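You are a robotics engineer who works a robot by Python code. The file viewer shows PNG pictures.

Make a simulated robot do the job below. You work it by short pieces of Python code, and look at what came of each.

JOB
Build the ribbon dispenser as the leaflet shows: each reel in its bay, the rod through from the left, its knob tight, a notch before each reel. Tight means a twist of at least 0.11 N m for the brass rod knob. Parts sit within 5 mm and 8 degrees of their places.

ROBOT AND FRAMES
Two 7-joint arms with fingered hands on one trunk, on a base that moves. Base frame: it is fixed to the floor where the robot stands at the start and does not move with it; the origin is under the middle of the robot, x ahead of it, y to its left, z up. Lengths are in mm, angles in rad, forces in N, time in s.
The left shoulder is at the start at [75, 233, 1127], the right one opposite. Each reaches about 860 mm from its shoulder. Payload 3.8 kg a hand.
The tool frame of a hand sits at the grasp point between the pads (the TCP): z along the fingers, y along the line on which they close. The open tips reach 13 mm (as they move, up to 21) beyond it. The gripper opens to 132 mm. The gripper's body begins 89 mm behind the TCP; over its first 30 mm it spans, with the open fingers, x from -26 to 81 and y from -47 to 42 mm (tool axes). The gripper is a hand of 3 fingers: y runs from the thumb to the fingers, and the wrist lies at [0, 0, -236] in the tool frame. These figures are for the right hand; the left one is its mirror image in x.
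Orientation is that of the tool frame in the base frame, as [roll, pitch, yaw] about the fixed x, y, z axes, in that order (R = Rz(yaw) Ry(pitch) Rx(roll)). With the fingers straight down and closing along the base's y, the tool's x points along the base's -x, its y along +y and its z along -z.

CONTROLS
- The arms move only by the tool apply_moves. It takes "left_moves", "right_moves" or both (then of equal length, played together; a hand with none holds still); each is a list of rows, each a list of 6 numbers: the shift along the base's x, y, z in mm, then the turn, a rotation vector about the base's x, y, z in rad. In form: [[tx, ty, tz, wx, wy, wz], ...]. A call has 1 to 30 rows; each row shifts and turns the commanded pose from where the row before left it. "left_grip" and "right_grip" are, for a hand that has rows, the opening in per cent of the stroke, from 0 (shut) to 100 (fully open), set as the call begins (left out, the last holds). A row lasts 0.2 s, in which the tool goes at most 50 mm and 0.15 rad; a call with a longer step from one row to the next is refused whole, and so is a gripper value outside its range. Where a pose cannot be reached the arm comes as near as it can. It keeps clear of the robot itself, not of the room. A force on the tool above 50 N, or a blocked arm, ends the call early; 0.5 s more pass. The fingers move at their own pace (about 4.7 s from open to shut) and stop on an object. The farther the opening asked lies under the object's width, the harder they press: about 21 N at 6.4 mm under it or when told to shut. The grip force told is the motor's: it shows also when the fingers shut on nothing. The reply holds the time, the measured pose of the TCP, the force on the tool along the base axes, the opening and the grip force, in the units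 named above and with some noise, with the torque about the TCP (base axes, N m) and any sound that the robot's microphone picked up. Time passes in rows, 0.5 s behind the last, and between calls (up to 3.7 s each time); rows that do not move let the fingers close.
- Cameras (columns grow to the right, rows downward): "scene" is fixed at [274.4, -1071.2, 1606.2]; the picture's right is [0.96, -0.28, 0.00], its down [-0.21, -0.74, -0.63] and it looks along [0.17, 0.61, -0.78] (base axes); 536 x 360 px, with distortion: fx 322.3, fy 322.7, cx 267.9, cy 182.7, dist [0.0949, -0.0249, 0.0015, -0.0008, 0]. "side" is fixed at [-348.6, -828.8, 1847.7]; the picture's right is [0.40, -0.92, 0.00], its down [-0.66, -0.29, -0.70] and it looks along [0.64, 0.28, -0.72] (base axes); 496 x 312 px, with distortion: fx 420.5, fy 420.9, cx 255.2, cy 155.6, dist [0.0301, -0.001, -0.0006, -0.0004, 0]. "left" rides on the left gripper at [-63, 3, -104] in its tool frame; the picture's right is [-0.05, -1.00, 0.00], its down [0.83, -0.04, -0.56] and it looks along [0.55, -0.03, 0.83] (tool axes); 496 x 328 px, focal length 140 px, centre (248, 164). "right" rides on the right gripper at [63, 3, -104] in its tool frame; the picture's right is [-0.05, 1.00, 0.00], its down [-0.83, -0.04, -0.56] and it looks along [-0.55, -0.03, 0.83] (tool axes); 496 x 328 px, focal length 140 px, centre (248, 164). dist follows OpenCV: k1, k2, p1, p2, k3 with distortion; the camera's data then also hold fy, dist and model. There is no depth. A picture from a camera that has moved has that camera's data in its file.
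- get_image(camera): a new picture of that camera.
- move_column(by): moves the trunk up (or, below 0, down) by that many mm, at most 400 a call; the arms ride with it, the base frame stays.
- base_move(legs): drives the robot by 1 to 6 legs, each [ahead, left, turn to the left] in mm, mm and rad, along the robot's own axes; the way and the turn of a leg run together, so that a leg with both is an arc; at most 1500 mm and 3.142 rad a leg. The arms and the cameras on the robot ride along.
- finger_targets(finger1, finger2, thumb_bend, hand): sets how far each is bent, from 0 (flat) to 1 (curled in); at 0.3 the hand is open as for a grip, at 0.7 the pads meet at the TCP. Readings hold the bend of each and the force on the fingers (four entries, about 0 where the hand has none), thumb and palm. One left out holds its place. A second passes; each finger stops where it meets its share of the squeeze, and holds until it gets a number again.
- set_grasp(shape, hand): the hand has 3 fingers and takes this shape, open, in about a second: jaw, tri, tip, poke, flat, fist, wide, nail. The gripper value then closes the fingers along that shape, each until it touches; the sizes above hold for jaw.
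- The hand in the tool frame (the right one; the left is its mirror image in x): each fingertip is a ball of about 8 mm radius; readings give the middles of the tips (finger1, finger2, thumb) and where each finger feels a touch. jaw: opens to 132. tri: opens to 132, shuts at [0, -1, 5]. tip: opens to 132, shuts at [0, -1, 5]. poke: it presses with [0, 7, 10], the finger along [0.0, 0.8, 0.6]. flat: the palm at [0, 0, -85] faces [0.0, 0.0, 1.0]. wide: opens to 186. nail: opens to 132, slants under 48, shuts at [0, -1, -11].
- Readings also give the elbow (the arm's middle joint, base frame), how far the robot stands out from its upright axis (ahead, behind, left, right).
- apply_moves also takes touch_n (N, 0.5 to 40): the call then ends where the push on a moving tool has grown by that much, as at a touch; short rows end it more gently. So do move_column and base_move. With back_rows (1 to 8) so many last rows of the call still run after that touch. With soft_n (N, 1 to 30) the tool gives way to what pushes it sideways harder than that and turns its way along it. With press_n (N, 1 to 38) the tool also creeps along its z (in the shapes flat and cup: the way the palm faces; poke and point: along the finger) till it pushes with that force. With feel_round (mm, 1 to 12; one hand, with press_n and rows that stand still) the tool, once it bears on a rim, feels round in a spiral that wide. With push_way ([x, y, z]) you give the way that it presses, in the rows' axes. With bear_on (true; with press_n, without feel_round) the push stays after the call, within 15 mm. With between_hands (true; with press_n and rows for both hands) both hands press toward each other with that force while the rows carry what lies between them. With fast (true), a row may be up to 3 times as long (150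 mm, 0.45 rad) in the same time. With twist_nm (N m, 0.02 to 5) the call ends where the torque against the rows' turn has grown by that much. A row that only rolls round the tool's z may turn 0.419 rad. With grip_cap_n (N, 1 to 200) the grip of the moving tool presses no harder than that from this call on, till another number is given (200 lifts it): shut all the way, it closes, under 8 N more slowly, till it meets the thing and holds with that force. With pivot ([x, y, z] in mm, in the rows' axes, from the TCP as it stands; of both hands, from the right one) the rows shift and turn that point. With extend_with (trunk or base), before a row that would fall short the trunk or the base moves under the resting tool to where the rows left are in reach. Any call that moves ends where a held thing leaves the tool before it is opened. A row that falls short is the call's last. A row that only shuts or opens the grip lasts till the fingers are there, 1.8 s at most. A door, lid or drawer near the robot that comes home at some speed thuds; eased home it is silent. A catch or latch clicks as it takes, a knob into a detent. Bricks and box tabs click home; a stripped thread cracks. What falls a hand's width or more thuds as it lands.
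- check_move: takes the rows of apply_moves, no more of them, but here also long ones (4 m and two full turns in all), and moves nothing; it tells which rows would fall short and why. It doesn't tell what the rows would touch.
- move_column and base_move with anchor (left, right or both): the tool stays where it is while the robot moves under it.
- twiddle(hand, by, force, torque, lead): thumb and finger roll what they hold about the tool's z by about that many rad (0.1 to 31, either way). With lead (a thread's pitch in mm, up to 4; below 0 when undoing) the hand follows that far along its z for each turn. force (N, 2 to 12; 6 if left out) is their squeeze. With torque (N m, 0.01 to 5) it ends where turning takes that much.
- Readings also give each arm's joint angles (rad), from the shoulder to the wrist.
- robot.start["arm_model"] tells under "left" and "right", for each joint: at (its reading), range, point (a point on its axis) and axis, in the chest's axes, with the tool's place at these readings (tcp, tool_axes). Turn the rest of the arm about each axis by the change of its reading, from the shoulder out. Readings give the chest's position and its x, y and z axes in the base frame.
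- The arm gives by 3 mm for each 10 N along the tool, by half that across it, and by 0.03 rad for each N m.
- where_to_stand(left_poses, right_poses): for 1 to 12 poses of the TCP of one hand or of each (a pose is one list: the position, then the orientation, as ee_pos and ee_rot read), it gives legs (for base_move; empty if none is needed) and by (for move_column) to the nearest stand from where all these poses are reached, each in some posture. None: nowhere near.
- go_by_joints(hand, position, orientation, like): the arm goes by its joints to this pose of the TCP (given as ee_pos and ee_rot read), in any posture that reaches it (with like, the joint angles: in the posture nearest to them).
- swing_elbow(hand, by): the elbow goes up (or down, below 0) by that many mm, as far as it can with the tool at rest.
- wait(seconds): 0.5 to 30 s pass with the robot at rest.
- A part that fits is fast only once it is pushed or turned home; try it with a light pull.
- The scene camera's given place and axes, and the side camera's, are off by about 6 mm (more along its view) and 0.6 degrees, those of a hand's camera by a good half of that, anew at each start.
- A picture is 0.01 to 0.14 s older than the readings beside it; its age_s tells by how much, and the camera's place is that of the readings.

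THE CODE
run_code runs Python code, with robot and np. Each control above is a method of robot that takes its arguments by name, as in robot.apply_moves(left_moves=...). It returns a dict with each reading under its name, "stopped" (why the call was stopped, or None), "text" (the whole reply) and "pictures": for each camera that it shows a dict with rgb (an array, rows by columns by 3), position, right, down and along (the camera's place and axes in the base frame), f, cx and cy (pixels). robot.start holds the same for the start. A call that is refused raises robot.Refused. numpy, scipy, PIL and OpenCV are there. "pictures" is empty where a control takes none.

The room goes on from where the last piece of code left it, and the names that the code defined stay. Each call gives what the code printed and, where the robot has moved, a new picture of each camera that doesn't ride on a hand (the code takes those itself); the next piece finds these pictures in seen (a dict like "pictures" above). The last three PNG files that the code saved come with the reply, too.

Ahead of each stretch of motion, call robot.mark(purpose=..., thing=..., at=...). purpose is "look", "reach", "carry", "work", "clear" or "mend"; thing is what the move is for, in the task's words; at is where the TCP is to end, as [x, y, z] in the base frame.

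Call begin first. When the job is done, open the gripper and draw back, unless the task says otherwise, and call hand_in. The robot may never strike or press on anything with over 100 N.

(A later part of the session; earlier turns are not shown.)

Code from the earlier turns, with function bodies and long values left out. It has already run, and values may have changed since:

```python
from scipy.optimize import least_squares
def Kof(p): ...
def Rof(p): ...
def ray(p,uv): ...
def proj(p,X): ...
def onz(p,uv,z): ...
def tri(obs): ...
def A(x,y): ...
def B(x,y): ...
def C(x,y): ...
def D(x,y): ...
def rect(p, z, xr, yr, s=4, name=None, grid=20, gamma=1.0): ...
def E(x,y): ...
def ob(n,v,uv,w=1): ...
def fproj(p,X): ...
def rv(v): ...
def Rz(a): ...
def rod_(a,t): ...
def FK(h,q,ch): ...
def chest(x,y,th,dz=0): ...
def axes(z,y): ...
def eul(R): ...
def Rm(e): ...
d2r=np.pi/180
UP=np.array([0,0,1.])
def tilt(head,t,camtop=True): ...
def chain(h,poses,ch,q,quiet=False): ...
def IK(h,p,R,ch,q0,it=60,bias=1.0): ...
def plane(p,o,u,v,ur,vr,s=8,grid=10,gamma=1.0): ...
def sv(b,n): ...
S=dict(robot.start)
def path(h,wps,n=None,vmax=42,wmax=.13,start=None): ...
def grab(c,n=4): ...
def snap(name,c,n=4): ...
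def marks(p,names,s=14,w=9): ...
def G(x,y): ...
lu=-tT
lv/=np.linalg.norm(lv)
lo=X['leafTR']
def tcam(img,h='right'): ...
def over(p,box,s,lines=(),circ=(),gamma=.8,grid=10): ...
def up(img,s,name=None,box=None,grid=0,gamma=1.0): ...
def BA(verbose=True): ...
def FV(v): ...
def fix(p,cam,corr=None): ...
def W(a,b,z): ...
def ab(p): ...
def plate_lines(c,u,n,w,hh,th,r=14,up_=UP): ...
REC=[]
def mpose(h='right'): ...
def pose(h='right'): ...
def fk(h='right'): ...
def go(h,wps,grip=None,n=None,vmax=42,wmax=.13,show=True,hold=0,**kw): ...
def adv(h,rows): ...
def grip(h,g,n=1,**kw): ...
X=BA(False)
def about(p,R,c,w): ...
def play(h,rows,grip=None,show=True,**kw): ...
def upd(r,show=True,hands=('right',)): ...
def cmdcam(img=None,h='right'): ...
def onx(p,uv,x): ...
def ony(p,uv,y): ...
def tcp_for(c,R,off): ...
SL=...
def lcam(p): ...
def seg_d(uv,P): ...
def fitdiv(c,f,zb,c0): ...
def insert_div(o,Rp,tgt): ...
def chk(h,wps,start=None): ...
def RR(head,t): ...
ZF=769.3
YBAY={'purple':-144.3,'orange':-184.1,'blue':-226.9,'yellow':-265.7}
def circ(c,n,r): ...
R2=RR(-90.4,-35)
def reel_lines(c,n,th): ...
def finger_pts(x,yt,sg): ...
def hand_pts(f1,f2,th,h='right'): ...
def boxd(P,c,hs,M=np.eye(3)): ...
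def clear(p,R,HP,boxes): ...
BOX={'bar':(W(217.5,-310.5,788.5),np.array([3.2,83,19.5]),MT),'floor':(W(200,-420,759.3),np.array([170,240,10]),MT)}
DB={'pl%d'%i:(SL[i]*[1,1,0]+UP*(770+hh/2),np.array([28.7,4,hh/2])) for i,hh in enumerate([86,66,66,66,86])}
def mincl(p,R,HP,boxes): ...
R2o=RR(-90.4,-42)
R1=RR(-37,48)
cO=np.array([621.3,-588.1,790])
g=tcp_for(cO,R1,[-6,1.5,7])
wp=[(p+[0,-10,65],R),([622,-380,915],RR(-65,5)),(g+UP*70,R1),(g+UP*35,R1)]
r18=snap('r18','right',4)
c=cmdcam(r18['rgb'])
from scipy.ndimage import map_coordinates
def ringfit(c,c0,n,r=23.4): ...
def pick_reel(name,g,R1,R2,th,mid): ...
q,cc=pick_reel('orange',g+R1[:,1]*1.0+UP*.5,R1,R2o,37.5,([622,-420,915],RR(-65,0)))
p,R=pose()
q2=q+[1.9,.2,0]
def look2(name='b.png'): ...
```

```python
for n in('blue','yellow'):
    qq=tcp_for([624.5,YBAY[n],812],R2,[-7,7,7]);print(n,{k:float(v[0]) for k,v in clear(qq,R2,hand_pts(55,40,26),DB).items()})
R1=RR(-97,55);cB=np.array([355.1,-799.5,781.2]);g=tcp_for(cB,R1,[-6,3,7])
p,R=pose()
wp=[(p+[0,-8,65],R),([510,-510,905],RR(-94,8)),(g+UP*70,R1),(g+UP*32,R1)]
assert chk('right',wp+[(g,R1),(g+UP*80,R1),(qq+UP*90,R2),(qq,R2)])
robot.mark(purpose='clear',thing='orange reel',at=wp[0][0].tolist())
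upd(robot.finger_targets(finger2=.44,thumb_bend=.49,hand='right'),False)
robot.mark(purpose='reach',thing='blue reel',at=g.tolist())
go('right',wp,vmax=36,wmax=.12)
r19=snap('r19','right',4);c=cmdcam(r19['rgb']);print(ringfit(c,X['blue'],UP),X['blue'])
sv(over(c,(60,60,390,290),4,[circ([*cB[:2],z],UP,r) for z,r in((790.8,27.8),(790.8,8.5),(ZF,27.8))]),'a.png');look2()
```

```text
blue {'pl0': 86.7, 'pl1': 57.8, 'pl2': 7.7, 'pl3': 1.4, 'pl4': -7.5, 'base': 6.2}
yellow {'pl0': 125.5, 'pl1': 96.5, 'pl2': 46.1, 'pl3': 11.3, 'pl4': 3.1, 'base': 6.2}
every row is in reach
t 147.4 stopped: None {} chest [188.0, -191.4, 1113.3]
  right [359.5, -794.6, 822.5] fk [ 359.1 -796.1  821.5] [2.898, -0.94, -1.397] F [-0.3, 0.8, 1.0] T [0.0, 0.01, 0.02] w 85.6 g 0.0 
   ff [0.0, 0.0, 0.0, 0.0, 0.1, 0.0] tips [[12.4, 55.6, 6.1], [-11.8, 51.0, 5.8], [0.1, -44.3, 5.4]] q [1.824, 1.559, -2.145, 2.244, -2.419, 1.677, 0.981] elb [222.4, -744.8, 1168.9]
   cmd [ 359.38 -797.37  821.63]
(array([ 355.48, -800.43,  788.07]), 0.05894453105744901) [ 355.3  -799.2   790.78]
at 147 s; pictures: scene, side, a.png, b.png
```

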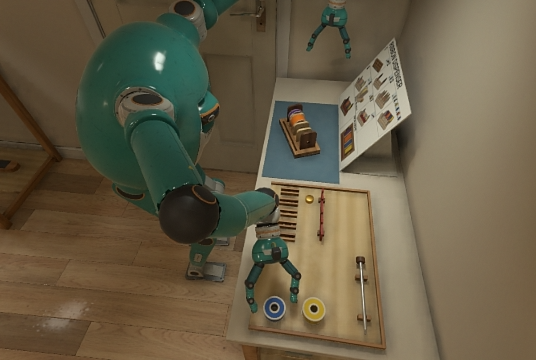

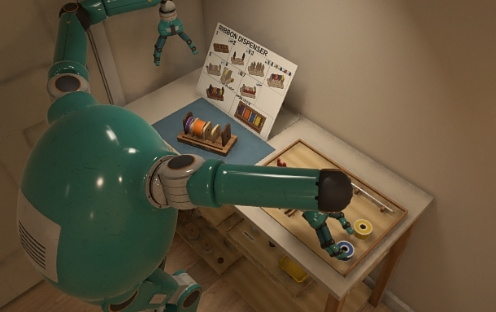

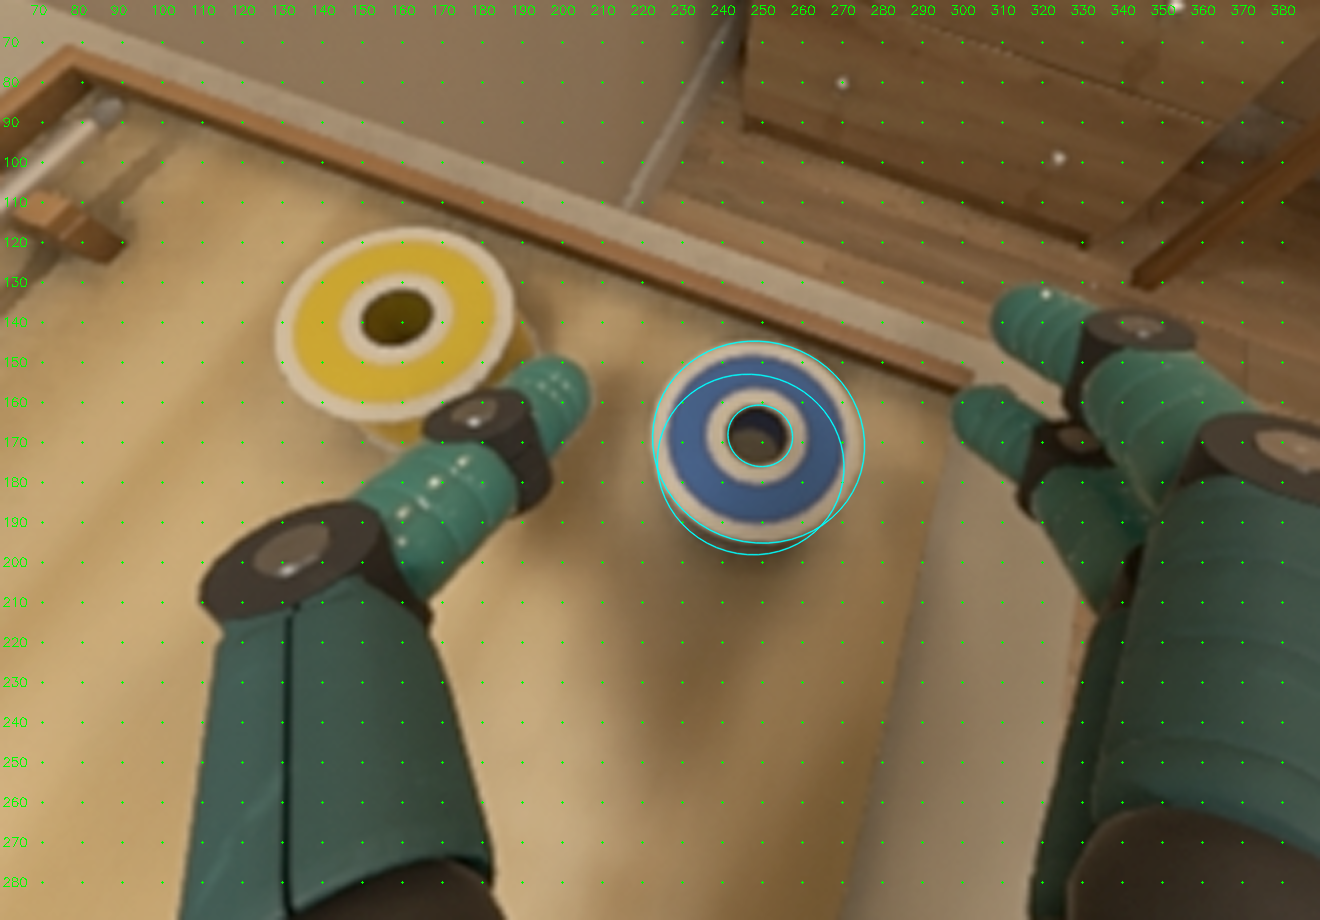

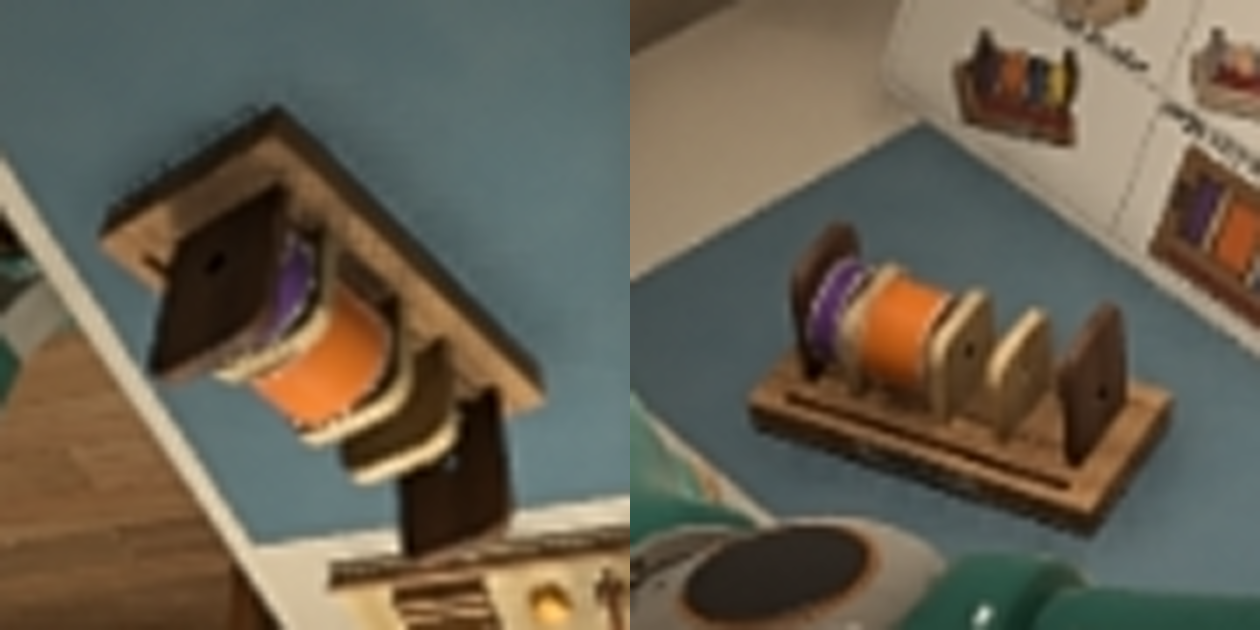

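```python
def plated(Wp,i):
    hh=86 if i in(0,4) else 66
    q=np.stack([np.abs(Wp[:,0]-SL[i][0])-14.7,Wp[:,2]-(770+hh-14)],1);d2=np.linalg.norm(np.maximum(q,0),axis=1)+np.minimum(q.max(1),0)-14
    q=np.stack([d2,np.abs(Wp[:,1]-SL[i][1])-4],1);return np.linalg.norm(np.maximum(q,0),axis=1)+np.minimum(q.max(1),0)
def plcl(p,R,HP,ids=(2,3,4)):
    Wp=p+HP[:,:3]@R.T;return [(i,round(float((plated(Wp,i)-HP[:,3]).min()),1),int((plated(Wp,i)-HP[:,3]).argmin())) for i in ids]
for th in(55,60,65):
    Rb=RR(-90.4,th-90);Ra=RR(-97,th)
    gg=tcp_for(cB,Ra,[-6,3,7]);print(th,'pick',mincl(gg,Ra,hand_pts(70,51,44),BOX));chk('right',[(gg+UP*10,Ra),(gg,Ra),(gg+UP*70,Ra),(qq+UP*90,Rb),(qq,Rb)])
    for sh in(0,3,7):
        for f1 in(55,74):
            print('  ',sh,f1,[plcl(tcp_for([624.5,YBAY[n],812],Rb,[-7,sh,7]),Rb,hand_pts(f1,33+sh,33-sh),(3,4)) for n in('blue','yellow')])
```

```text
55 pick ('floor', 3.3, 30)
every row is in reach
   0 55 [[(3, 1.9, 17), (4, 2.9, 12)], [(3, 11.3, 15), (4, 3.7, 18)]]
   0 74 [[(3, 1.9, 17), (4, 4.0, 13)], [(3, 11.3, 15), (4, 3.7, 18)]]
   3 55 [[(3, 1.7, 17), (4, 0.6, 12)], [(3, 11.3, 15), (4, 3.5, 18)]]
   3 74 [[(3, 1.7, 17), (4, 1.8, 12)], [(3, 11.3, 15), (4, 3.5, 18)]]
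   7 55 [[(3, 1.4, 17), (4, -2.4, 12)], [(3, 11.3, 15), (4, 3.1, 18)]]
   7 74 [[(3, 1.4, 17), (4, -1.3, 12)], [(3, 11.3, 15), (4, 3.1, 18)]]
60 pick ('floor', 3.0, 30)
every row is in reach
   0 55 [[(3, 2.3, 17), (4, 5.8, 12)], [(3, 11.2, 15), (4, 4.3, 18)]]
   0 74 [[(3, 2.3, 17), (4, 7.0, 12)], [(3, 11.2, 15), (4, 4.3, 18)]]
   3 55 [[(3, 2.1, 17), (4, 3.7, 12)], [(3, 11.2, 15), (4, 4.1, 18)]]
   3 74 [[(3, 2.1, 17), (4, 4.8, 12)], [(3, 11.2, 15), (4, 4.1, 18)]]
   7 55 [[(3, 1.9, 17), (4, 1.2, 12)], [(3, 11.2, 15), (4, 3.7, 18)]]
   7 74 [[(3, 1.9, 17), (4, 2.1, 12)], [(3, 11.2, 15), (4, 3.7, 18)]]
65 pick ('floor', 2.8, 30)
every row is in reach
   0 55 [[(3, 2.8, 17), (4, 9.2, 12)], [(3, 11.0, 15), (4, 5.0, 18)]]
   0 74 [[(3, 2.8, 17), (4, 10.2, 12)], [(3, 11.0, 15), (4, 5.0, 18)]]
   3 55 [[(3, 2.7, 17), (4, 7.4, 12)], [(3, 11.0, 15), (4, 4.8, 18)]]
   3 74 [[(3, 2.7, 17), (4, 8.3, 12)], [(3, 11.0, 15), (4, 4.8, 18)]]
   7 55 [[(3, 2.4, 17), (4, 5.3, 12)], [(3, 11.0, 15), (4, 4.3, 21)]]
   7 74 [[(3, 2.4, 17), (4, 6.0, 12)], [(3, 11.0, 15), (4, 4.3, 21)]]
at 147 s; pictures: scene, side
```

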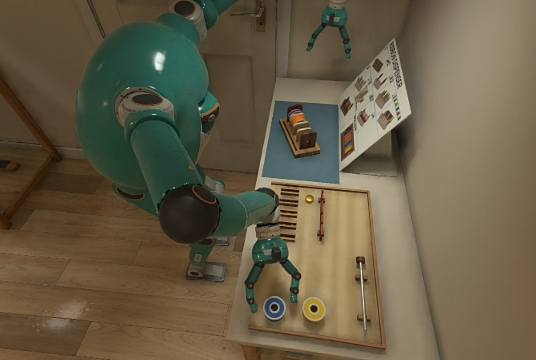

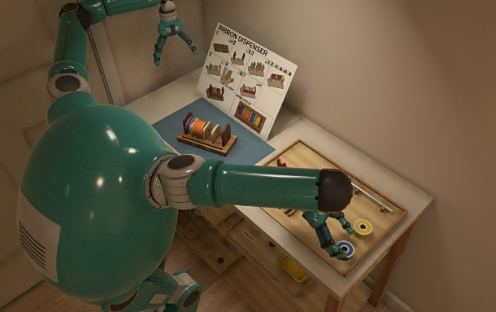

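```python
def pick_reel(name,g,R1,R2,th,mid,hov=80):
    go('right',[(g+UP*12,R1)],vmax=12,wmax=.07,show=False)
    r=go('right',[(g,R1)],vmax=5,touch_n=2,show=False);assert not r['stopped']
    upd(robot.finger_targets(finger2=.68,thumb_bend=.62,hand='right'))
    assert min(S['right_finger forces'][1],S['right_finger forces'][4])>3
    c=cmdcam(grab('right',3)['rgb']);top,e=ringfit(c,ringfit(c,X[name],UP)[0],UP);print('top in grasp',top,e)
    bias=top[2]-X[name][2];nt=R1.T@UP;ft=R1.T@(top-g);off=ft-nt*(th/2+bias)
    q=tcp_for([624.8,YBAY[name],812.5],R2,off)
    robot.mark(purpose='carry',thing=name+' reel to its bay',at=q.tolist())
    go('right',[(g+UP*25,R1),(g+UP*70,R1),mid,(q+[-8,-50,100],R2),(q+UP*hov,R2)],vmax=32,wmax=.09)
    c=cmdcam(grab('right',4)['rgb']);p,R=pose();top,e=ringfit(c,p+R@ft,R@nt);cc=top-R@nt*(th/2+bias);print('centre',cc,e,'bias',bias)
    T=np.array(S['right_fingertips']);print('pinch',p+R@T[1:].mean(0),'pinch height at pick',(g+R1@T[1:].mean(0))[2]-ZF)
    L=reel_lines(cc,R@nt,th)
    for i in range(5): L+=plate_lines(SL[i]-UP*14,np.array([1.,0,0]),np.array([0,1.,0]),57.4,86 if i in(0,4) else 66,8)[:1] if SL[i][1]>c['position'][1]+20 else []
    sv(over(c,(150,40,370,230),5,L),'a.png')
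    sv(np.hstack([over(lcam(grab('left',4)),(205,165,295,255),8,L[:3]),over(snap('s5','side',4),(165,80,255,170),8,L[:3])]),'b.png')
    return q,cc
R1=RR(-97,63);R2b=RR(-90.4,-27);g=tcp_for([355.5,-800.3,782],R1,[-6,1.5,7])
q,cc=pick_reel('blue',g,R1,R2b,22,([505,-530,905],RR(-94,15)))
```

```text
t 151.0 stopped: None {'left_mean force': [-0.14, 0.09, -0.02], 'right_mean force': [0.14, -0.01, 0.27], 'right_touch': [None, [-10.5, 42.7, 7.7], [-1.1, -10.7, 4.2]]} chest [188.1, -191.5, 1112.8]
  right [358.7, -796.4, 791.6] fk [ 358.6 -797.3  790.7] [2.813, -1.068, -1.324] F [-0.1, 0.4, -0.7] T [0.02, 0.02, 0.0] w 59.3 g 11.3 
   ff [0.0, 11.4, 0.0, 0.0, 11.4, 0.0] tips [[12.4, 55.6, 6.1], [-11.8, 48.2, 7.1], [-0.2, -18.2, 3.2]] q [1.723, 1.375, -2.194, 2.145, -2.464, 1.765, 1.145] elb [275.0, -735.7, 1133.5]
top in grasp [ 355.04 -803.77  781.96] 1.703018783858429
t 156.2 stopped: None {'right_touch': [None, [-11.1, 42.5, 7.9], [-0.9, -10.6, 4.5]]} chest [186.7, -192.7, 1113.7]
  right [626.5, -239.9, 900.8] fk [ 626.5 -238.8  898.6] [-3.057, 0.462, -1.388] F [0.1, 0.0, -1.7] T [-0.03, 0.01, -0.01] w 58.8 g 11.3 
   ff [0.0, 11.4, 0.0, 0.1, 11.4, 0.0] tips [[12.4, 55.6, 6.1], [-11.8, 48.2, 7.1], [0.1, -17.8, 3.1]] q [1.972, 0.709, -1.464, 1.616, -1.192, 1.026, 0.761] elb [450.1, -581.6, 1154.7]
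   cmd [ 627.27 -237.35  899.67]
centre [ 624.91 -230.53  892.98] 1.6458598131392748 bias -8.822980818349151
pinch [ 611.33 -232.12  896.55] pinch height at pick 15.792945090642547
at 156 s; pictures: scene, side, a.png, b.png
```

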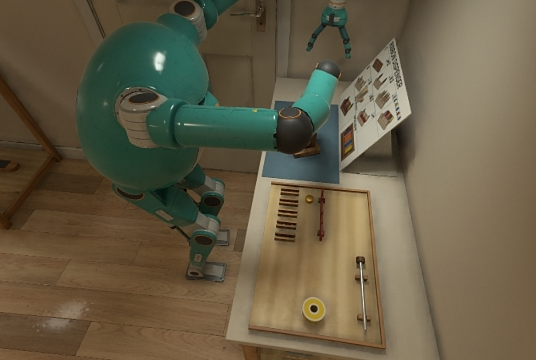

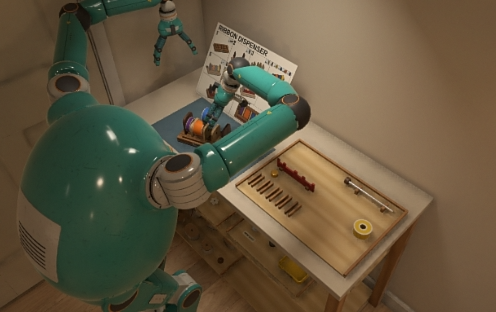

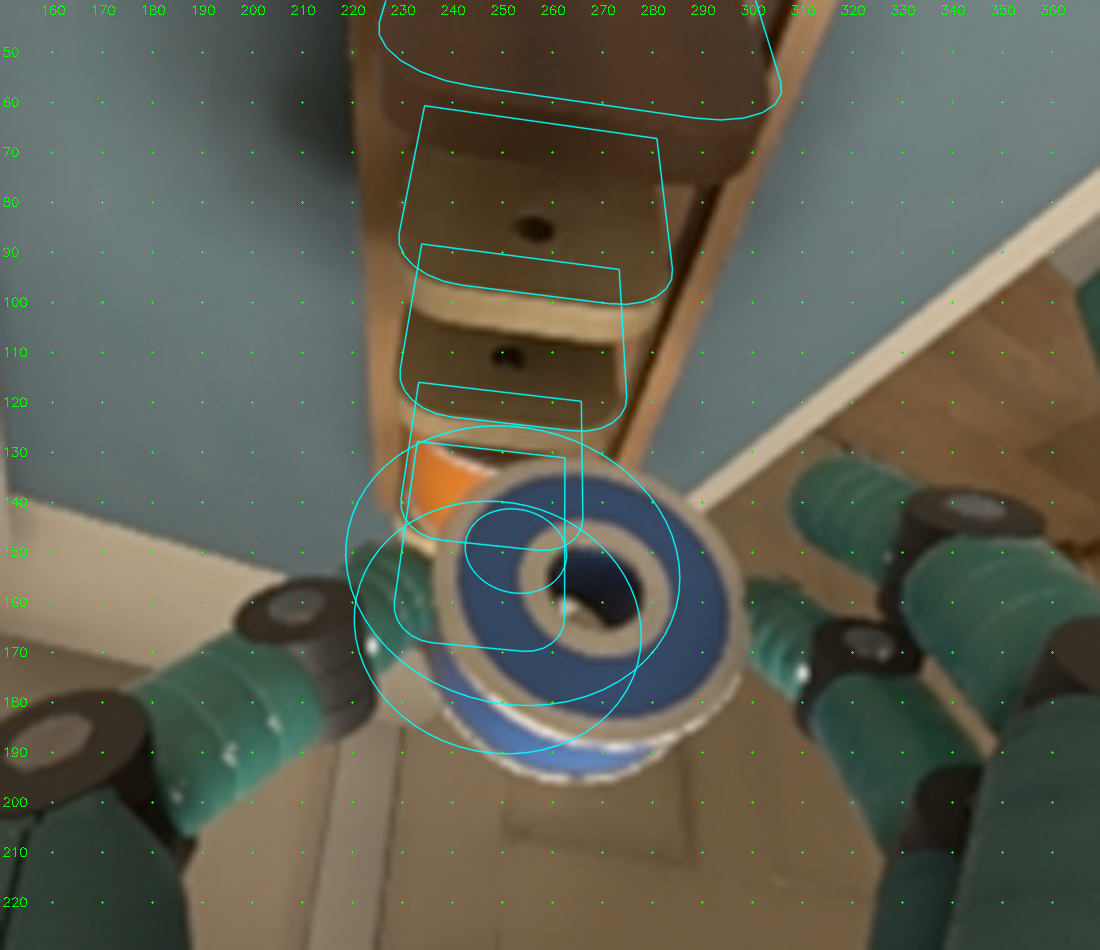

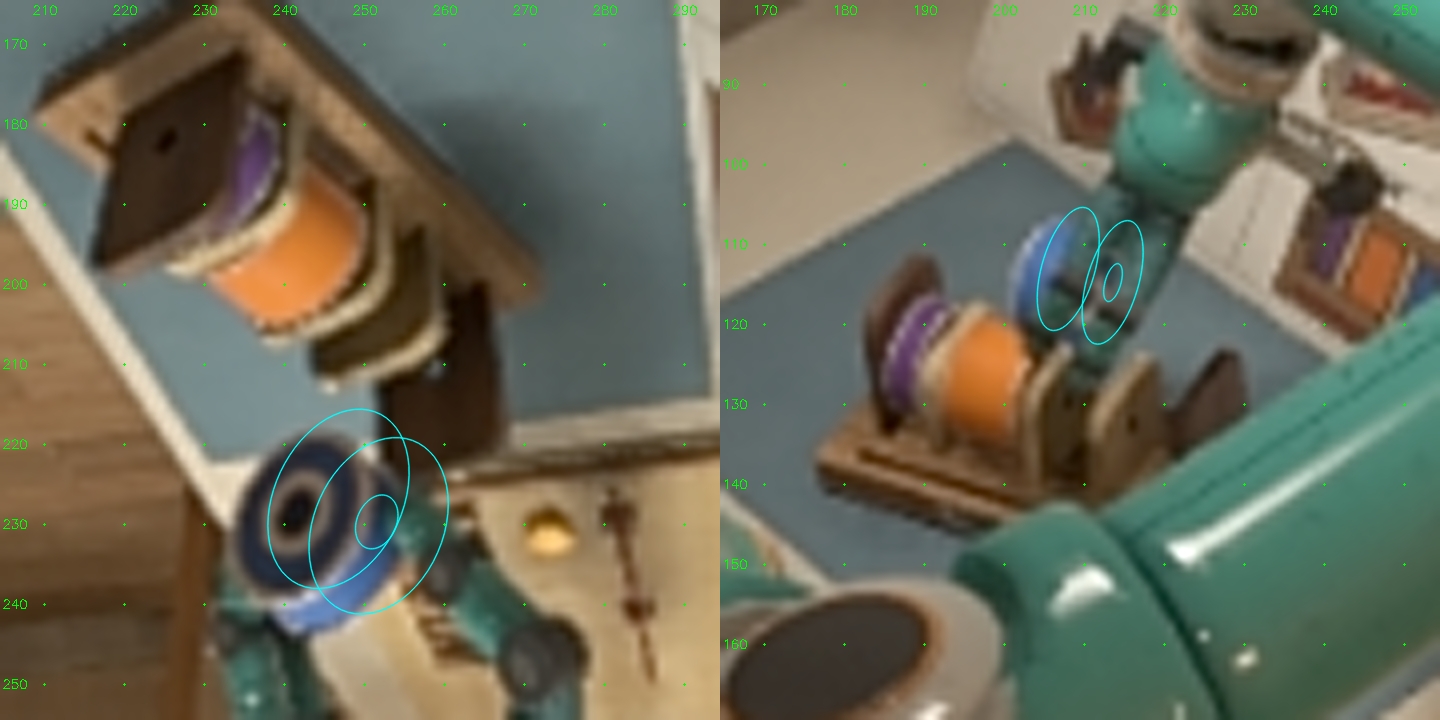

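```python
print(S['right_bend'],[r['right_bend'] for r in REC[-8:]])
c=cmdcam(grab('right',8)['rgb']);p,R=pose();nt=R1.T@UP
def ringfit5(c,c0,n,rs_=(23.3,)):
    im=c['rgb'].astype(float).min(2);c0=np.array(c0,float);n0=np.array(n,float);r=rs_[0];o=c['position']
    for it in range(3):
        U=(circ(c0,n,1)-c0)[:-1];rs=np.linspace(r-3,r+2.5,80);E=[]
        for u in U:
            uv=fproj(c,c0+rs[:,None]*u);v=map_coordinates(im,[uv[:,1],uv[:,0]],order=3);E.append(uv[np.gradient(v).argmax()])
        Dd=np.array([ray(c,e)[1] for e in E])
        def f(x):
            m=rv([x[3]*d2r,0,x[4]*d2r])@n0;return np.linalg.norm(o+Dd*(((x[:3]-o)@m)/(Dd@m))[:,None]-x[:3],axis=1)-r
        s=least_squares(f,np.r_[c0,0,0],loss='soft_l1',f_scale=.2);c0=s.x[:3];n=rv([s.x[3]*d2r,0,s.x[4]*d2r])@n0
    return c0,n,s.x[3:],float(np.median(np.abs(s.fun)))
t0=ony(c,(268.4,157),-238)
print(ringfit(c,t0,R@nt));top,nn,ang,e=ringfit5(c,t0,R@nt);print(top,nn,ang,e)
top=ony(c,fproj(c,top),-238.3);cc=top-nn*11;print('centre',cc)
L=reel_lines(cc,nn,22)
sv(over(c,(210,110,330,210),8,L),'a.png')
sv(np.hstack([over(lcam(grab('left',6)),(205,165,295,255),8,L[:3]),over(snap('s5','side',4),(165,80,255,170),8,L[:3])]),'b.png')
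q=p+np.array([624.5,YBAY['blue'],812])-cc
for f1 in(55,66,74): print(f1,[plcl(q+UP*dz,R,hand_pts(f1,48,18)) for dz in(0,4)])
```

```text
[0.41, 0.45, 0.64] [[0.41, 0.5, 0.63], [0.41, 0.5, 0.63], [0.41, 0.44, 0.45], [0.41, 0.44, 0.46], [0.41, 0.44, 0.46], [0.41, 0.44, 0.46], [0.41, 0.45, 0.64], [0.41, 0.45, 0.64]]
(array([ 610.99, -238.43,  896.63]), 0.33680735222879576)
[ 610.6  -238.49  896.7 ] [-0.07 -1.    0.03] [-1.45 -3.67] 0.05492307442042588
centre [ 611.33 -227.33  896.3 ]
55 [[(2, 10.3, 15), (3, 0.1, 17), (4, -3.1, 11)], [(2, 10.3, 15), (3, 0.3, 17), (4, -0.7, 11)]]
66 [[(2, 10.3, 15), (3, 0.1, 17), (4, -2.2, 11)], [(2, 10.3, 15), (3, 0.3, 17), (4, 0.1, 11)]]
74 [[(2, 10.3, 15), (3, 0.1, 17), (4, -1.5, 11)], [(2, 10.3, 15), (3, 0.3, 17), (4, 0.7, 11)]]
at 156 s; pictures: a.png, b.png
```

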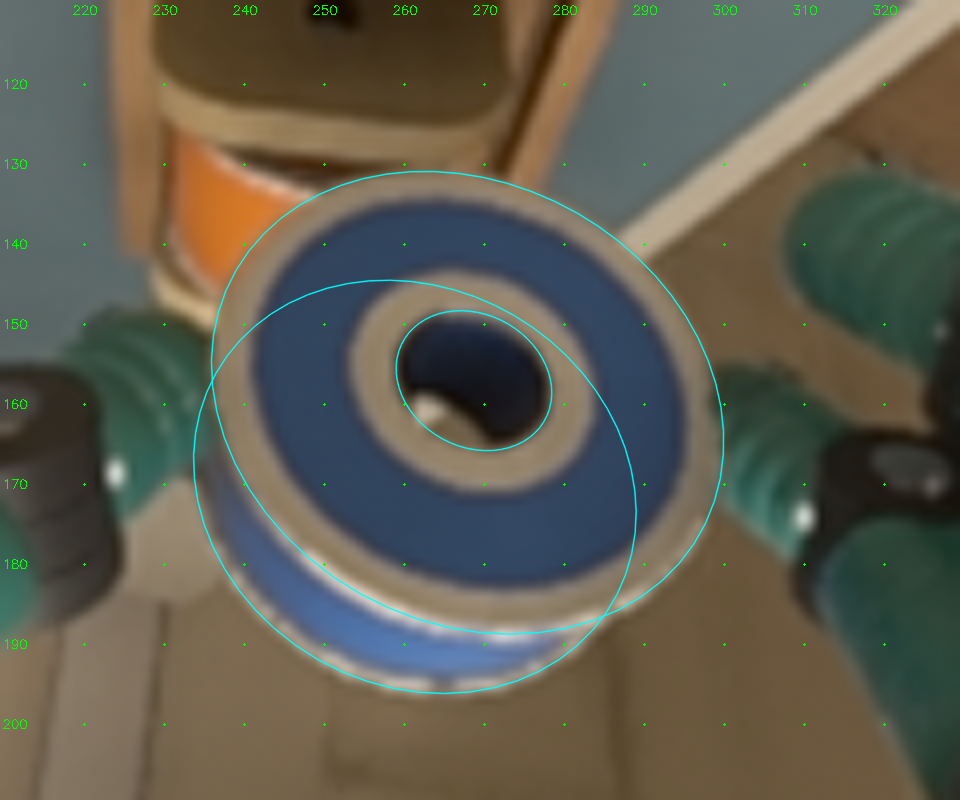

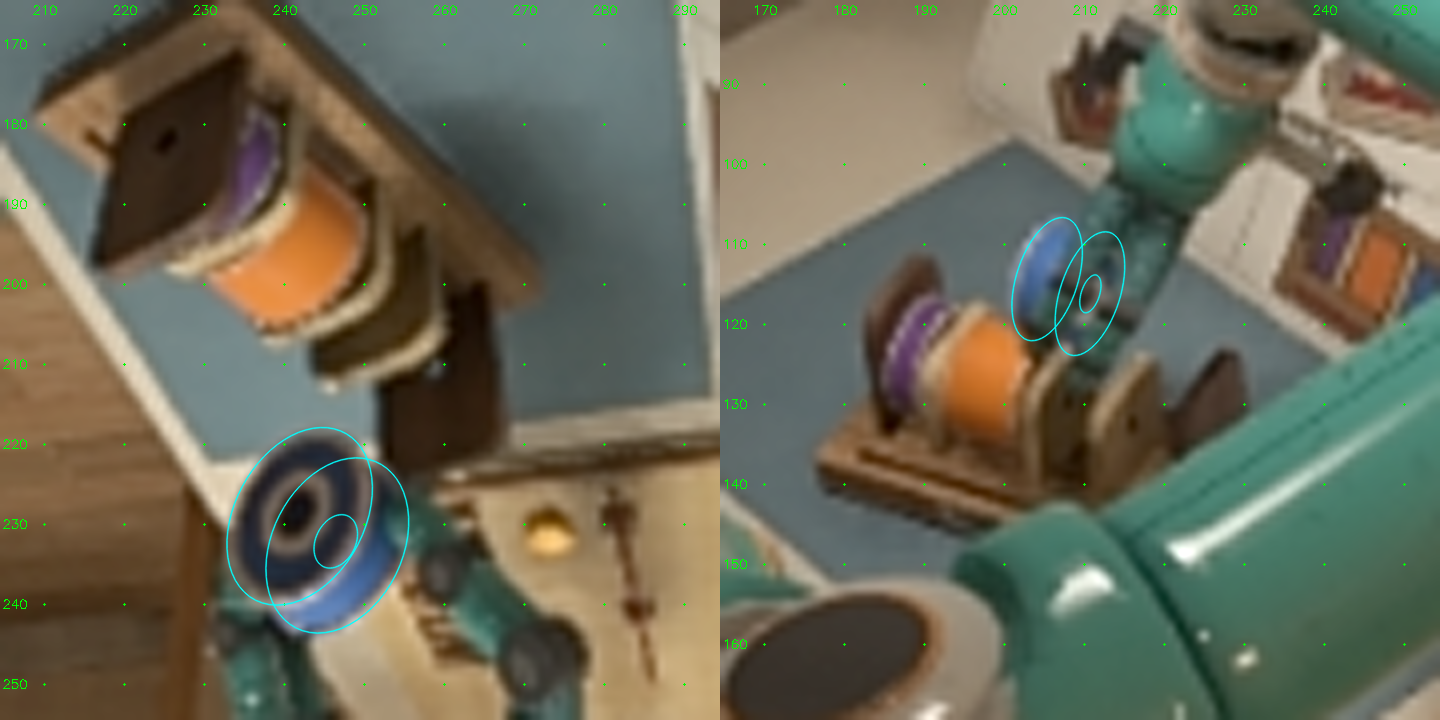

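```python
w0=np.cross(nn,[-.007,-1,0]);pa,Ra=about(p,R,cc,w0)
for ro in(0,-5,-10,-15):
    pb,Rb=about(pa,Ra,cc,[0,ro*d2r,0]);q=pb+np.array([624.5,YBAY['blue']+.5,812])-cc
    for f1 in(66,72): print(ro,f1,plcl(q,Rb,hand_pts(f1,48,18)),plcl(q+UP*15,Rb,hand_pts(f1,48,18)),mincl(q,Rb,hand_pts(f1,48,18),{'base':DB['base']}))
```

```text
0 66 [(2, 9.0, 30), (3, -1.4, 17), (4, -6.4, 11)] [(2, 9.3, 30), (3, 0.7, 16), (4, 3.8, 9)] ('base', 7.6, 0)
0 72 [(2, 9.0, 30), (3, -1.4, 17), (4, -5.9, 11)] [(2, 9.3, 30), (3, 0.7, 16), (4, 4.5, 9)] ('base', 7.2, 0)
-5 66 [(2, 9.0, 30), (3, -0.9, 16), (4, -4.8, 11)] [(2, 9.6, 30), (3, -0.1, 16), (4, 4.3, 9)] ('base', 3.8, 0)
-5 72 [(2, 9.0, 30), (3, -0.9, 16), (4, -4.2, 11)] [(2, 9.6, 30), (3, -0.1, 16), (4, 4.9, 11)] ('base', 2.7, 0)
-10 66 [(2, 8.8, 30), (3, -0.9, 16), (4, -3.0, 12)] [(2, 10.0, 30), (3, -0.6, 16), (4, 4.5, 11)] ('base', -0.0, 0)
-10 72 [(2, 8.8, 30), (3, -0.9, 16), (4, -2.7, 12)] [(2, 10.0, 30), (3, -0.6, 16), (4, 4.9, 11)] ('base', -1.5, 0)
-15 66 [(2, 8.7, 30), (3, -1.1, 16), (4, -1.8, 12)] [(2, 10.5, 30), (3, -1.1, 16), (4, 4.6, 11)] ('base', -3.6, 0)
-15 72 [(2, 8.7, 30), (3, -1.1, 16), (4, -1.6, 12)] [(2, 10.5, 30), (3, -1.1, 16), (4, 5.1, 11)] ('base', -5.6, 0)
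at 156 s; pictures: none, as the robot has not moved
```

```python
pa,Ra=about(p,R,cc,np.array([0,-5,2.4])*d2r)
q=pa+np.array([625.0,YBAY['blue']+1.2,812])-cc
upd(robot.finger_targets(finger1=.34,hand='right'))
assert S['right_finger forces'][1]>5
go('right',[(q+UP*72,Ra),(q+UP*55,Ra)],vmax=8,wmax=.04,show=False)
go('right',[(q-UP*4,Ra)],vmax=4,touch_n=1.8);print(q)
up(grab('right',2)['rgb'],2,'a.png');look2()
```

```text
t 157.5 stopped: None {'left_mean force': [-0.05, -0.19, -0.05], 'right_mean force': [-0.03, -0.28, -0.34], 'right_touch': [None, [-10.7, 34.5, 9.2], [-0.9, -20.2, 5.9]]} chest [186.7, -192.8, 1113.7]
  right [626.5, -240.4, 901.1] fk [ 626.  -238.6  899.1] [-3.056, 0.463, -1.386] F [-0.3, -0.4, 0.0] T [0.05, -0.03, 0.0] w 79.5 g 8.4 
   ff [0.0, 8.3, 0.1, 0.0, 8.3, 0.1] tips [[13.0, 66.7, 5.6], [-11.6, 39.1, 9.1], [0.0, -27.8, 6.1]] q [1.972, 0.71, -1.463, 1.618, -1.192, 1.026, 0.761] elb [449.5, -581.1, 1153.5]
t 160.4 stopped: stopped in row 4 (right hand): the force on the tool changed by as much as was asked; the commanded pose now lies on the row's line, as far along as the tool got {'right_touch': [None, [-11.3, 34.0, 8.8], [-0.9, -21.4, 6.7]]} chest [186.7, -192.8, 1113.7]
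  right [641.0, -234.5, 869.0] fk [ 640.7 -234.4  867.7] [-2.957, 0.442, -1.301] F [-0.2, -0.2, 0.3] T [0.0, 0.0, 0.02] w 79.7 g 8.1 
   ff [0.0, 8.3, 0.0, 0.0, 8.4, 0.0] tips [[13.0, 66.7, 5.6], [-11.6, 39.1, 9.1], [0.0, -27.8, 6.1]] q [1.929, 0.681, -1.494, 1.609, -1.299, 0.937, 0.717] elb [451.0, -578.6, 1134.8]
   cmd [ 640.99 -235.05  868.28]
[ 640.99 -235.05  816.77]
at 160 s; pictures: scene, side, a.png, b.png
```

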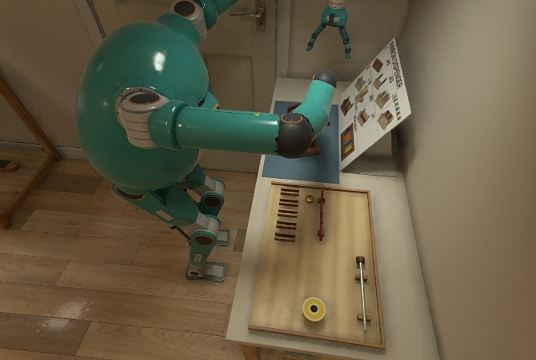

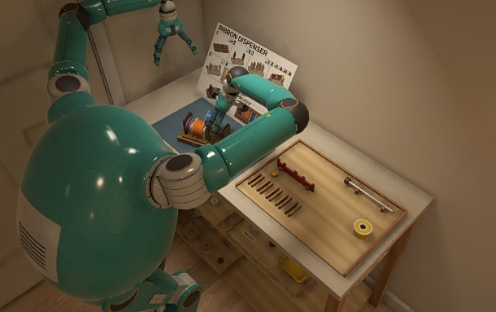

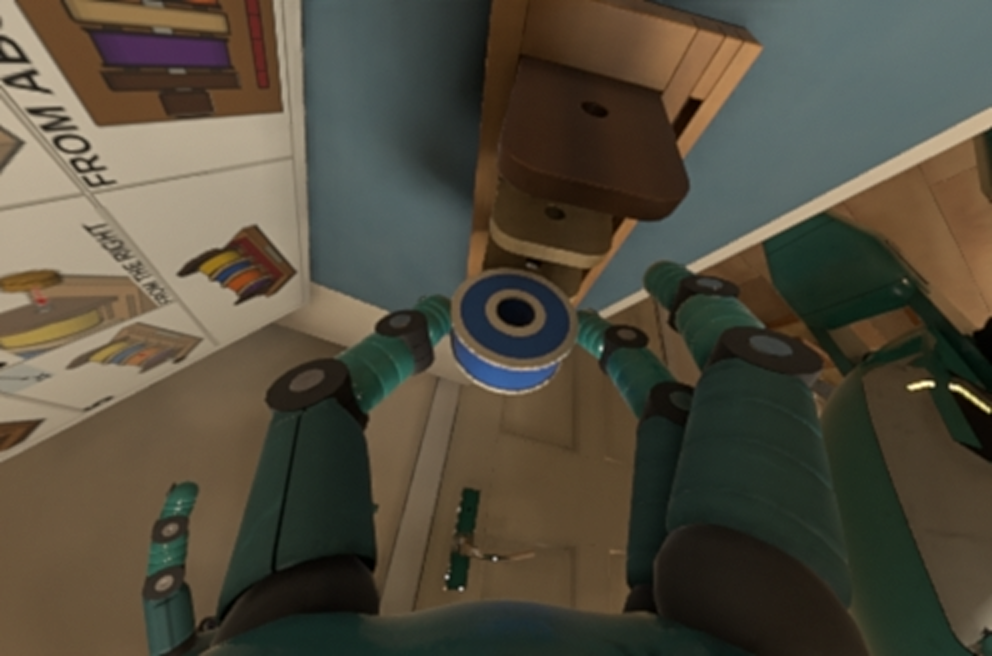

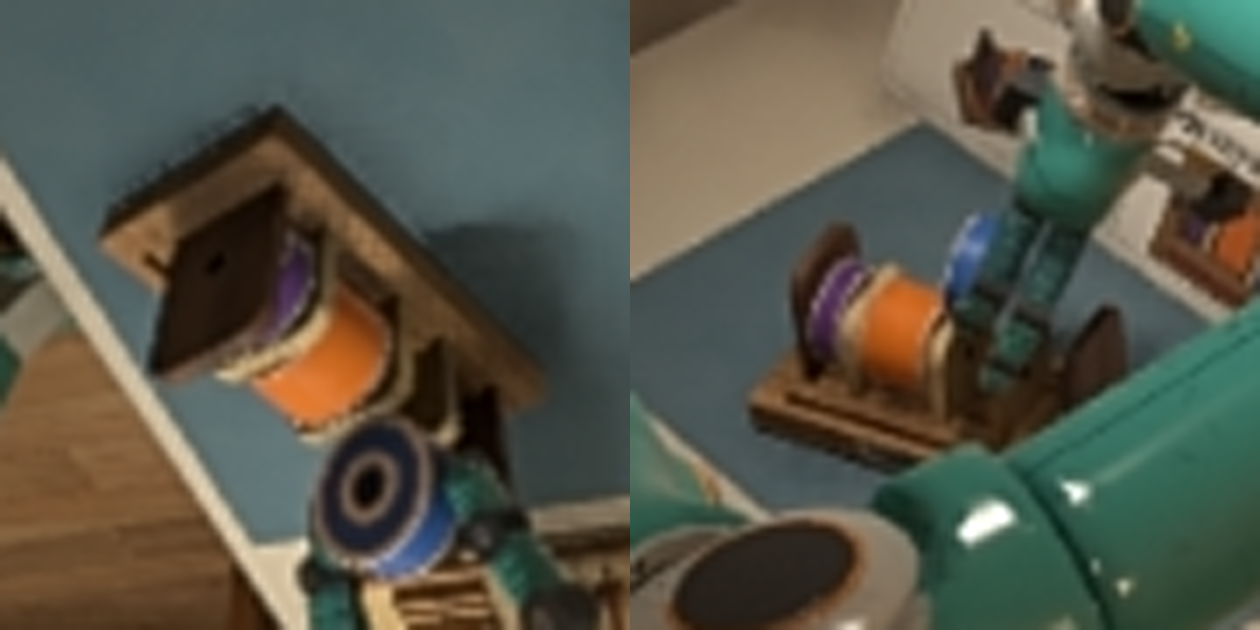

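```python
c=cmdcam(grab('right',8)['rgb']);p,R=pose()
t0=ringfit(c,ony(c,(256.5,156),-236),R@nt)[0]
top,nn,ang,e=ringfit5(c,t0,R@nt);print(top,nn,ang,e)
cc=top-nn*11;print('centre',cc)
L=reel_lines(cc,nn,22)
for i in(2,3,4): L+=plate_lines(SL[i]-UP*14,np.array([1.,0,0]),np.array([0,1.,0]),57.4,86 if i in(0,4) else 66,8)[:1]
sv(over(c,(200,70,350,210),6,L),'a.png')
sv(np.hstack([over(lcam(grab('left',6)),(205,165,295,255),8,L[:3]),over(snap('s5','side',4),(165,80,255,170),8,L[:3])]),'b.png')
w0=np.cross(nn,[-.007,-1,0]);print(np.degrees(w0));pa,Ra=about(p,R,cc,w0)
q=pa+np.array([624.5,YBAY['blue']+.5,812])-cc
print(q,plcl(q,Ra,hand_pts(67,39,28)),mincl(q,Ra,hand_pts(67,39,28),{'base':DB['base']}))
sv(plane(c,lo,lu,lv,(-430,0),(-310,0),3,0,.8),'c.png')
```

```text
[ 633.91 -235.99  866.53] [-0.01 -1.   -0.05] [ 3.04 -2.61] 0.2822105681001119
centre [ 634.03 -225.    867.1 ]
[-2.97  0.02  0.21]
[ 631.5  -236.35  813.69] [(2, 8.6, 30), (3, 0.9, 16), (4, 3.7, 12)] ('base', 2.3, 0)
at 160 s; pictures: a.png, b.png, c.png
```

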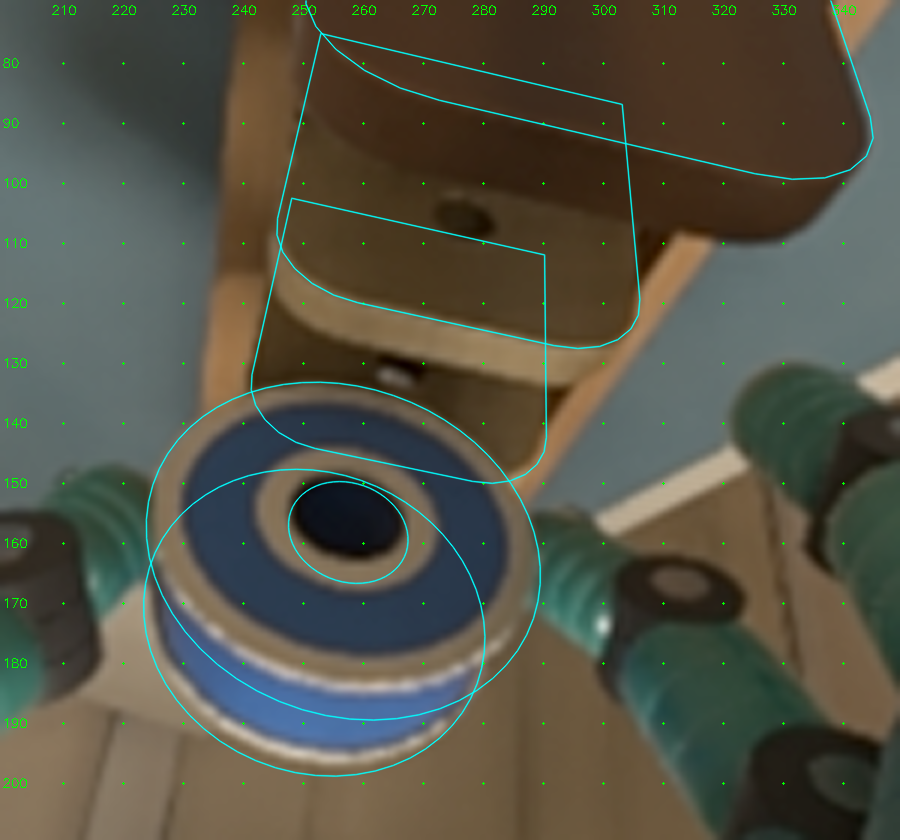

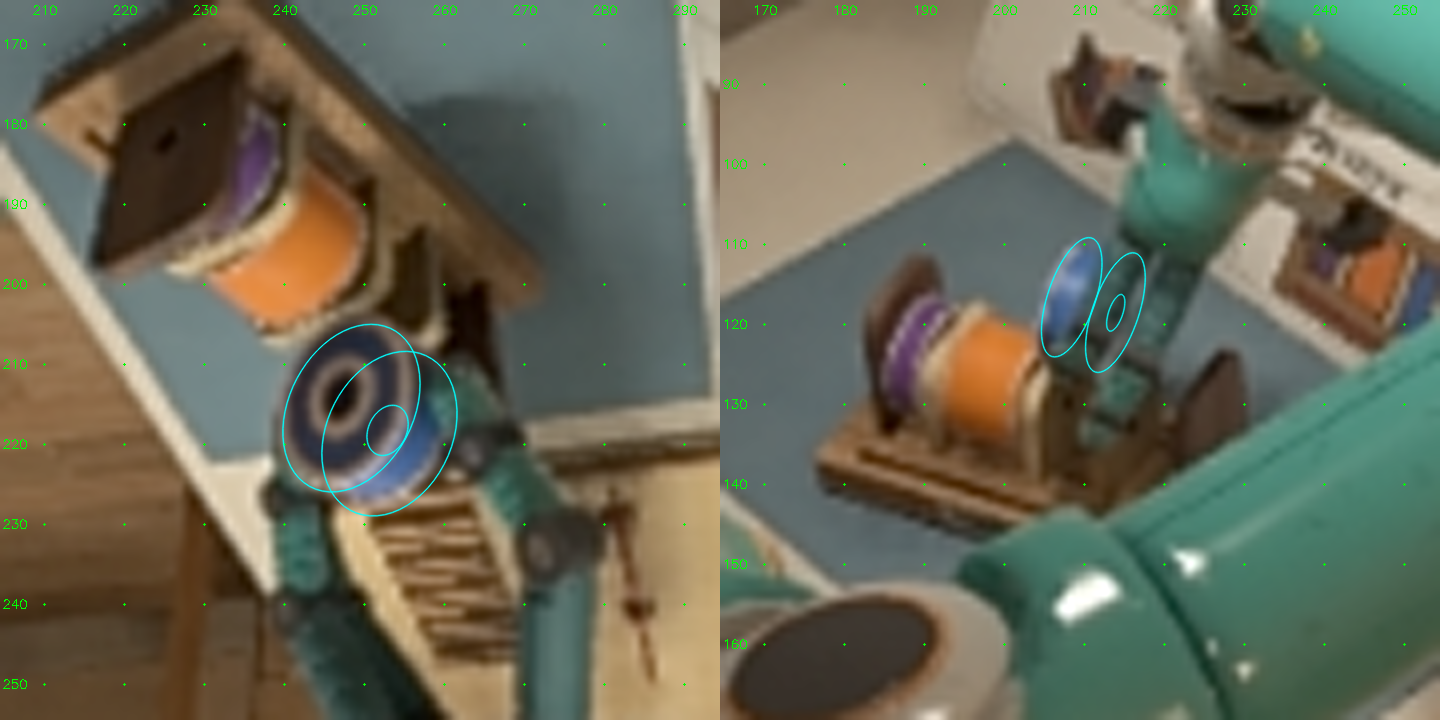

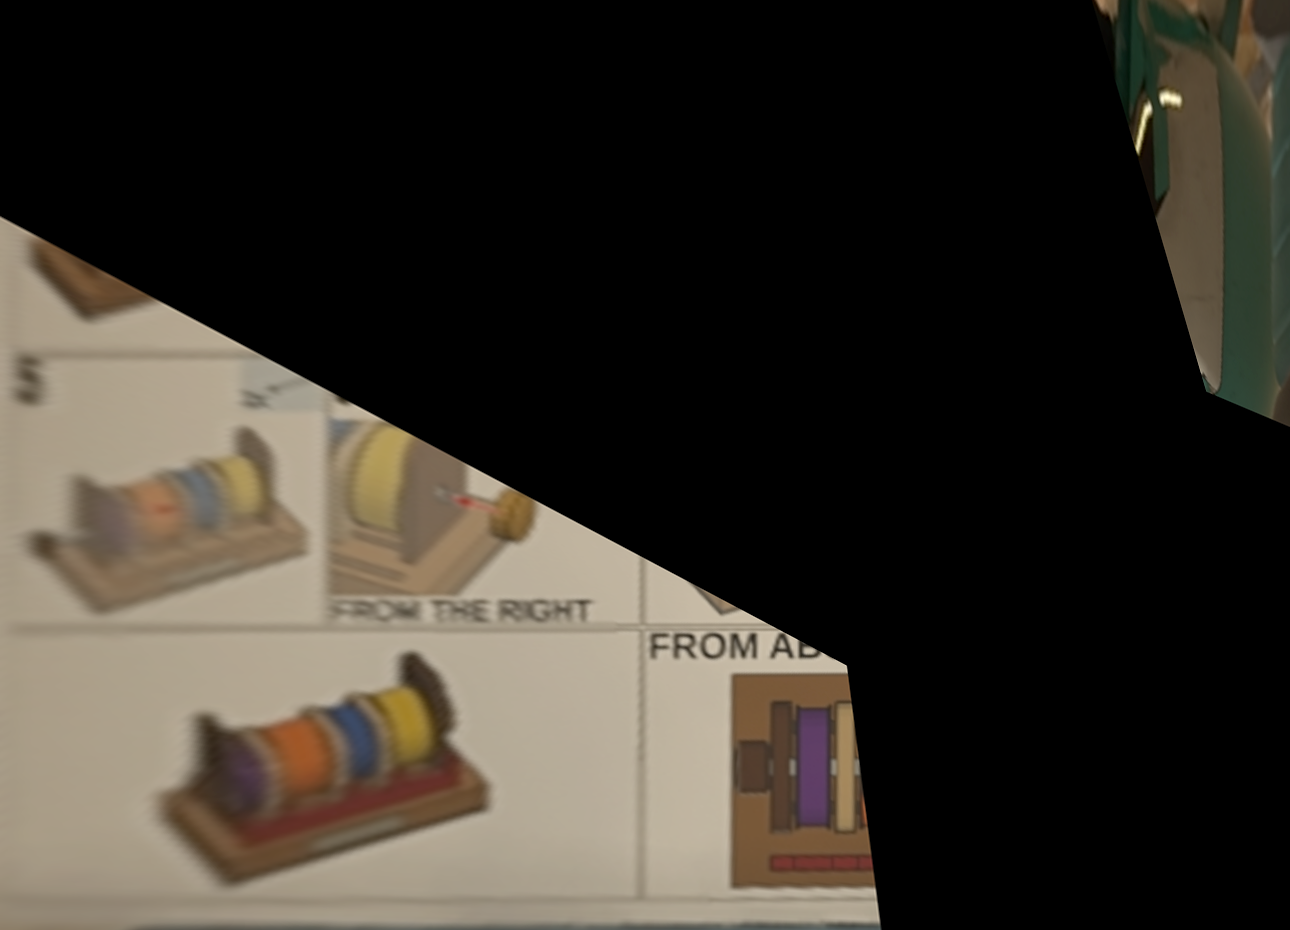

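```python
best=None
for a_ in(-20,-12,-6,0,6,12,20):
    n_=rv([a_*d2r,0,0])@np.array([0,-1,0.]);t_=ringfit(c,ony(c,(257,155.5),-235),n_)[0]
    res=ringfit5(c,t_,n_);print(a_,res[0],res[1],round(res[3],3))
    if best is None or res[3]<best[3]: best=res
top,nn=best[:2];cc=top-nn*11;print('centre',cc,'pinch',p+R@np.array(S['right_fingertips'])[1:].mean(0))
L=reel_lines(cc,nn,22)
sv(over(c,(200,110,330,210),6,L),'a.png')
sv(np.hstack([over(lcam(grab('left',6)),(205,165,295,255),8,L[:3]),over(snap('s5','side',4),(165,80,255,170),8,L[:3])]),'b.png')
w0=np.cross(nn,[-.007,-1,0]);print(np.degrees(w0));pa,Ra=about(p,R,cc,w0)
q=pa+np.array([624.5,YBAY['blue']+.5,812])-cc
print(q,plcl(q,Ra,hand_pts(67,39,28)),mincl(q,Ra,hand_pts(67,39,28),{'base':DB['base']}))
```

```text
-20 [ 633.63 -232.75  863.5 ] [ 0.   -0.97  0.25] 0.638
-12 [ 633.9  -235.97  866.52] [-0.01 -1.   -0.05] 0.28
-6 [ 633.91 -235.96  866.52] [-0.01 -1.   -0.05] 0.281
0 [ 633.91 -235.95  866.52] [-0.01 -1.   -0.05] 0.279
6 [ 633.9  -235.99  866.54] [-0.01 -1.   -0.05] 0.266
12 [ 634.09 -234.16  862.83] [ 0.02 -0.99 -0.15] 0.072
20 [ 634.09 -234.15  862.82] [ 0.02 -0.99 -0.15] 0.078
centre [ 633.83 -223.3   864.52] pinch [ 634.59 -227.6   863.09]
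[-8.79  0.06 -1.75]
[ 631.31 -237.65  817.52] [(2, 10.8, 30), (3, 0.9, 16), (4, 10.9, 11)] ('base', 8.3, 0)
at 160 s; pictures: a.png, b.png
```

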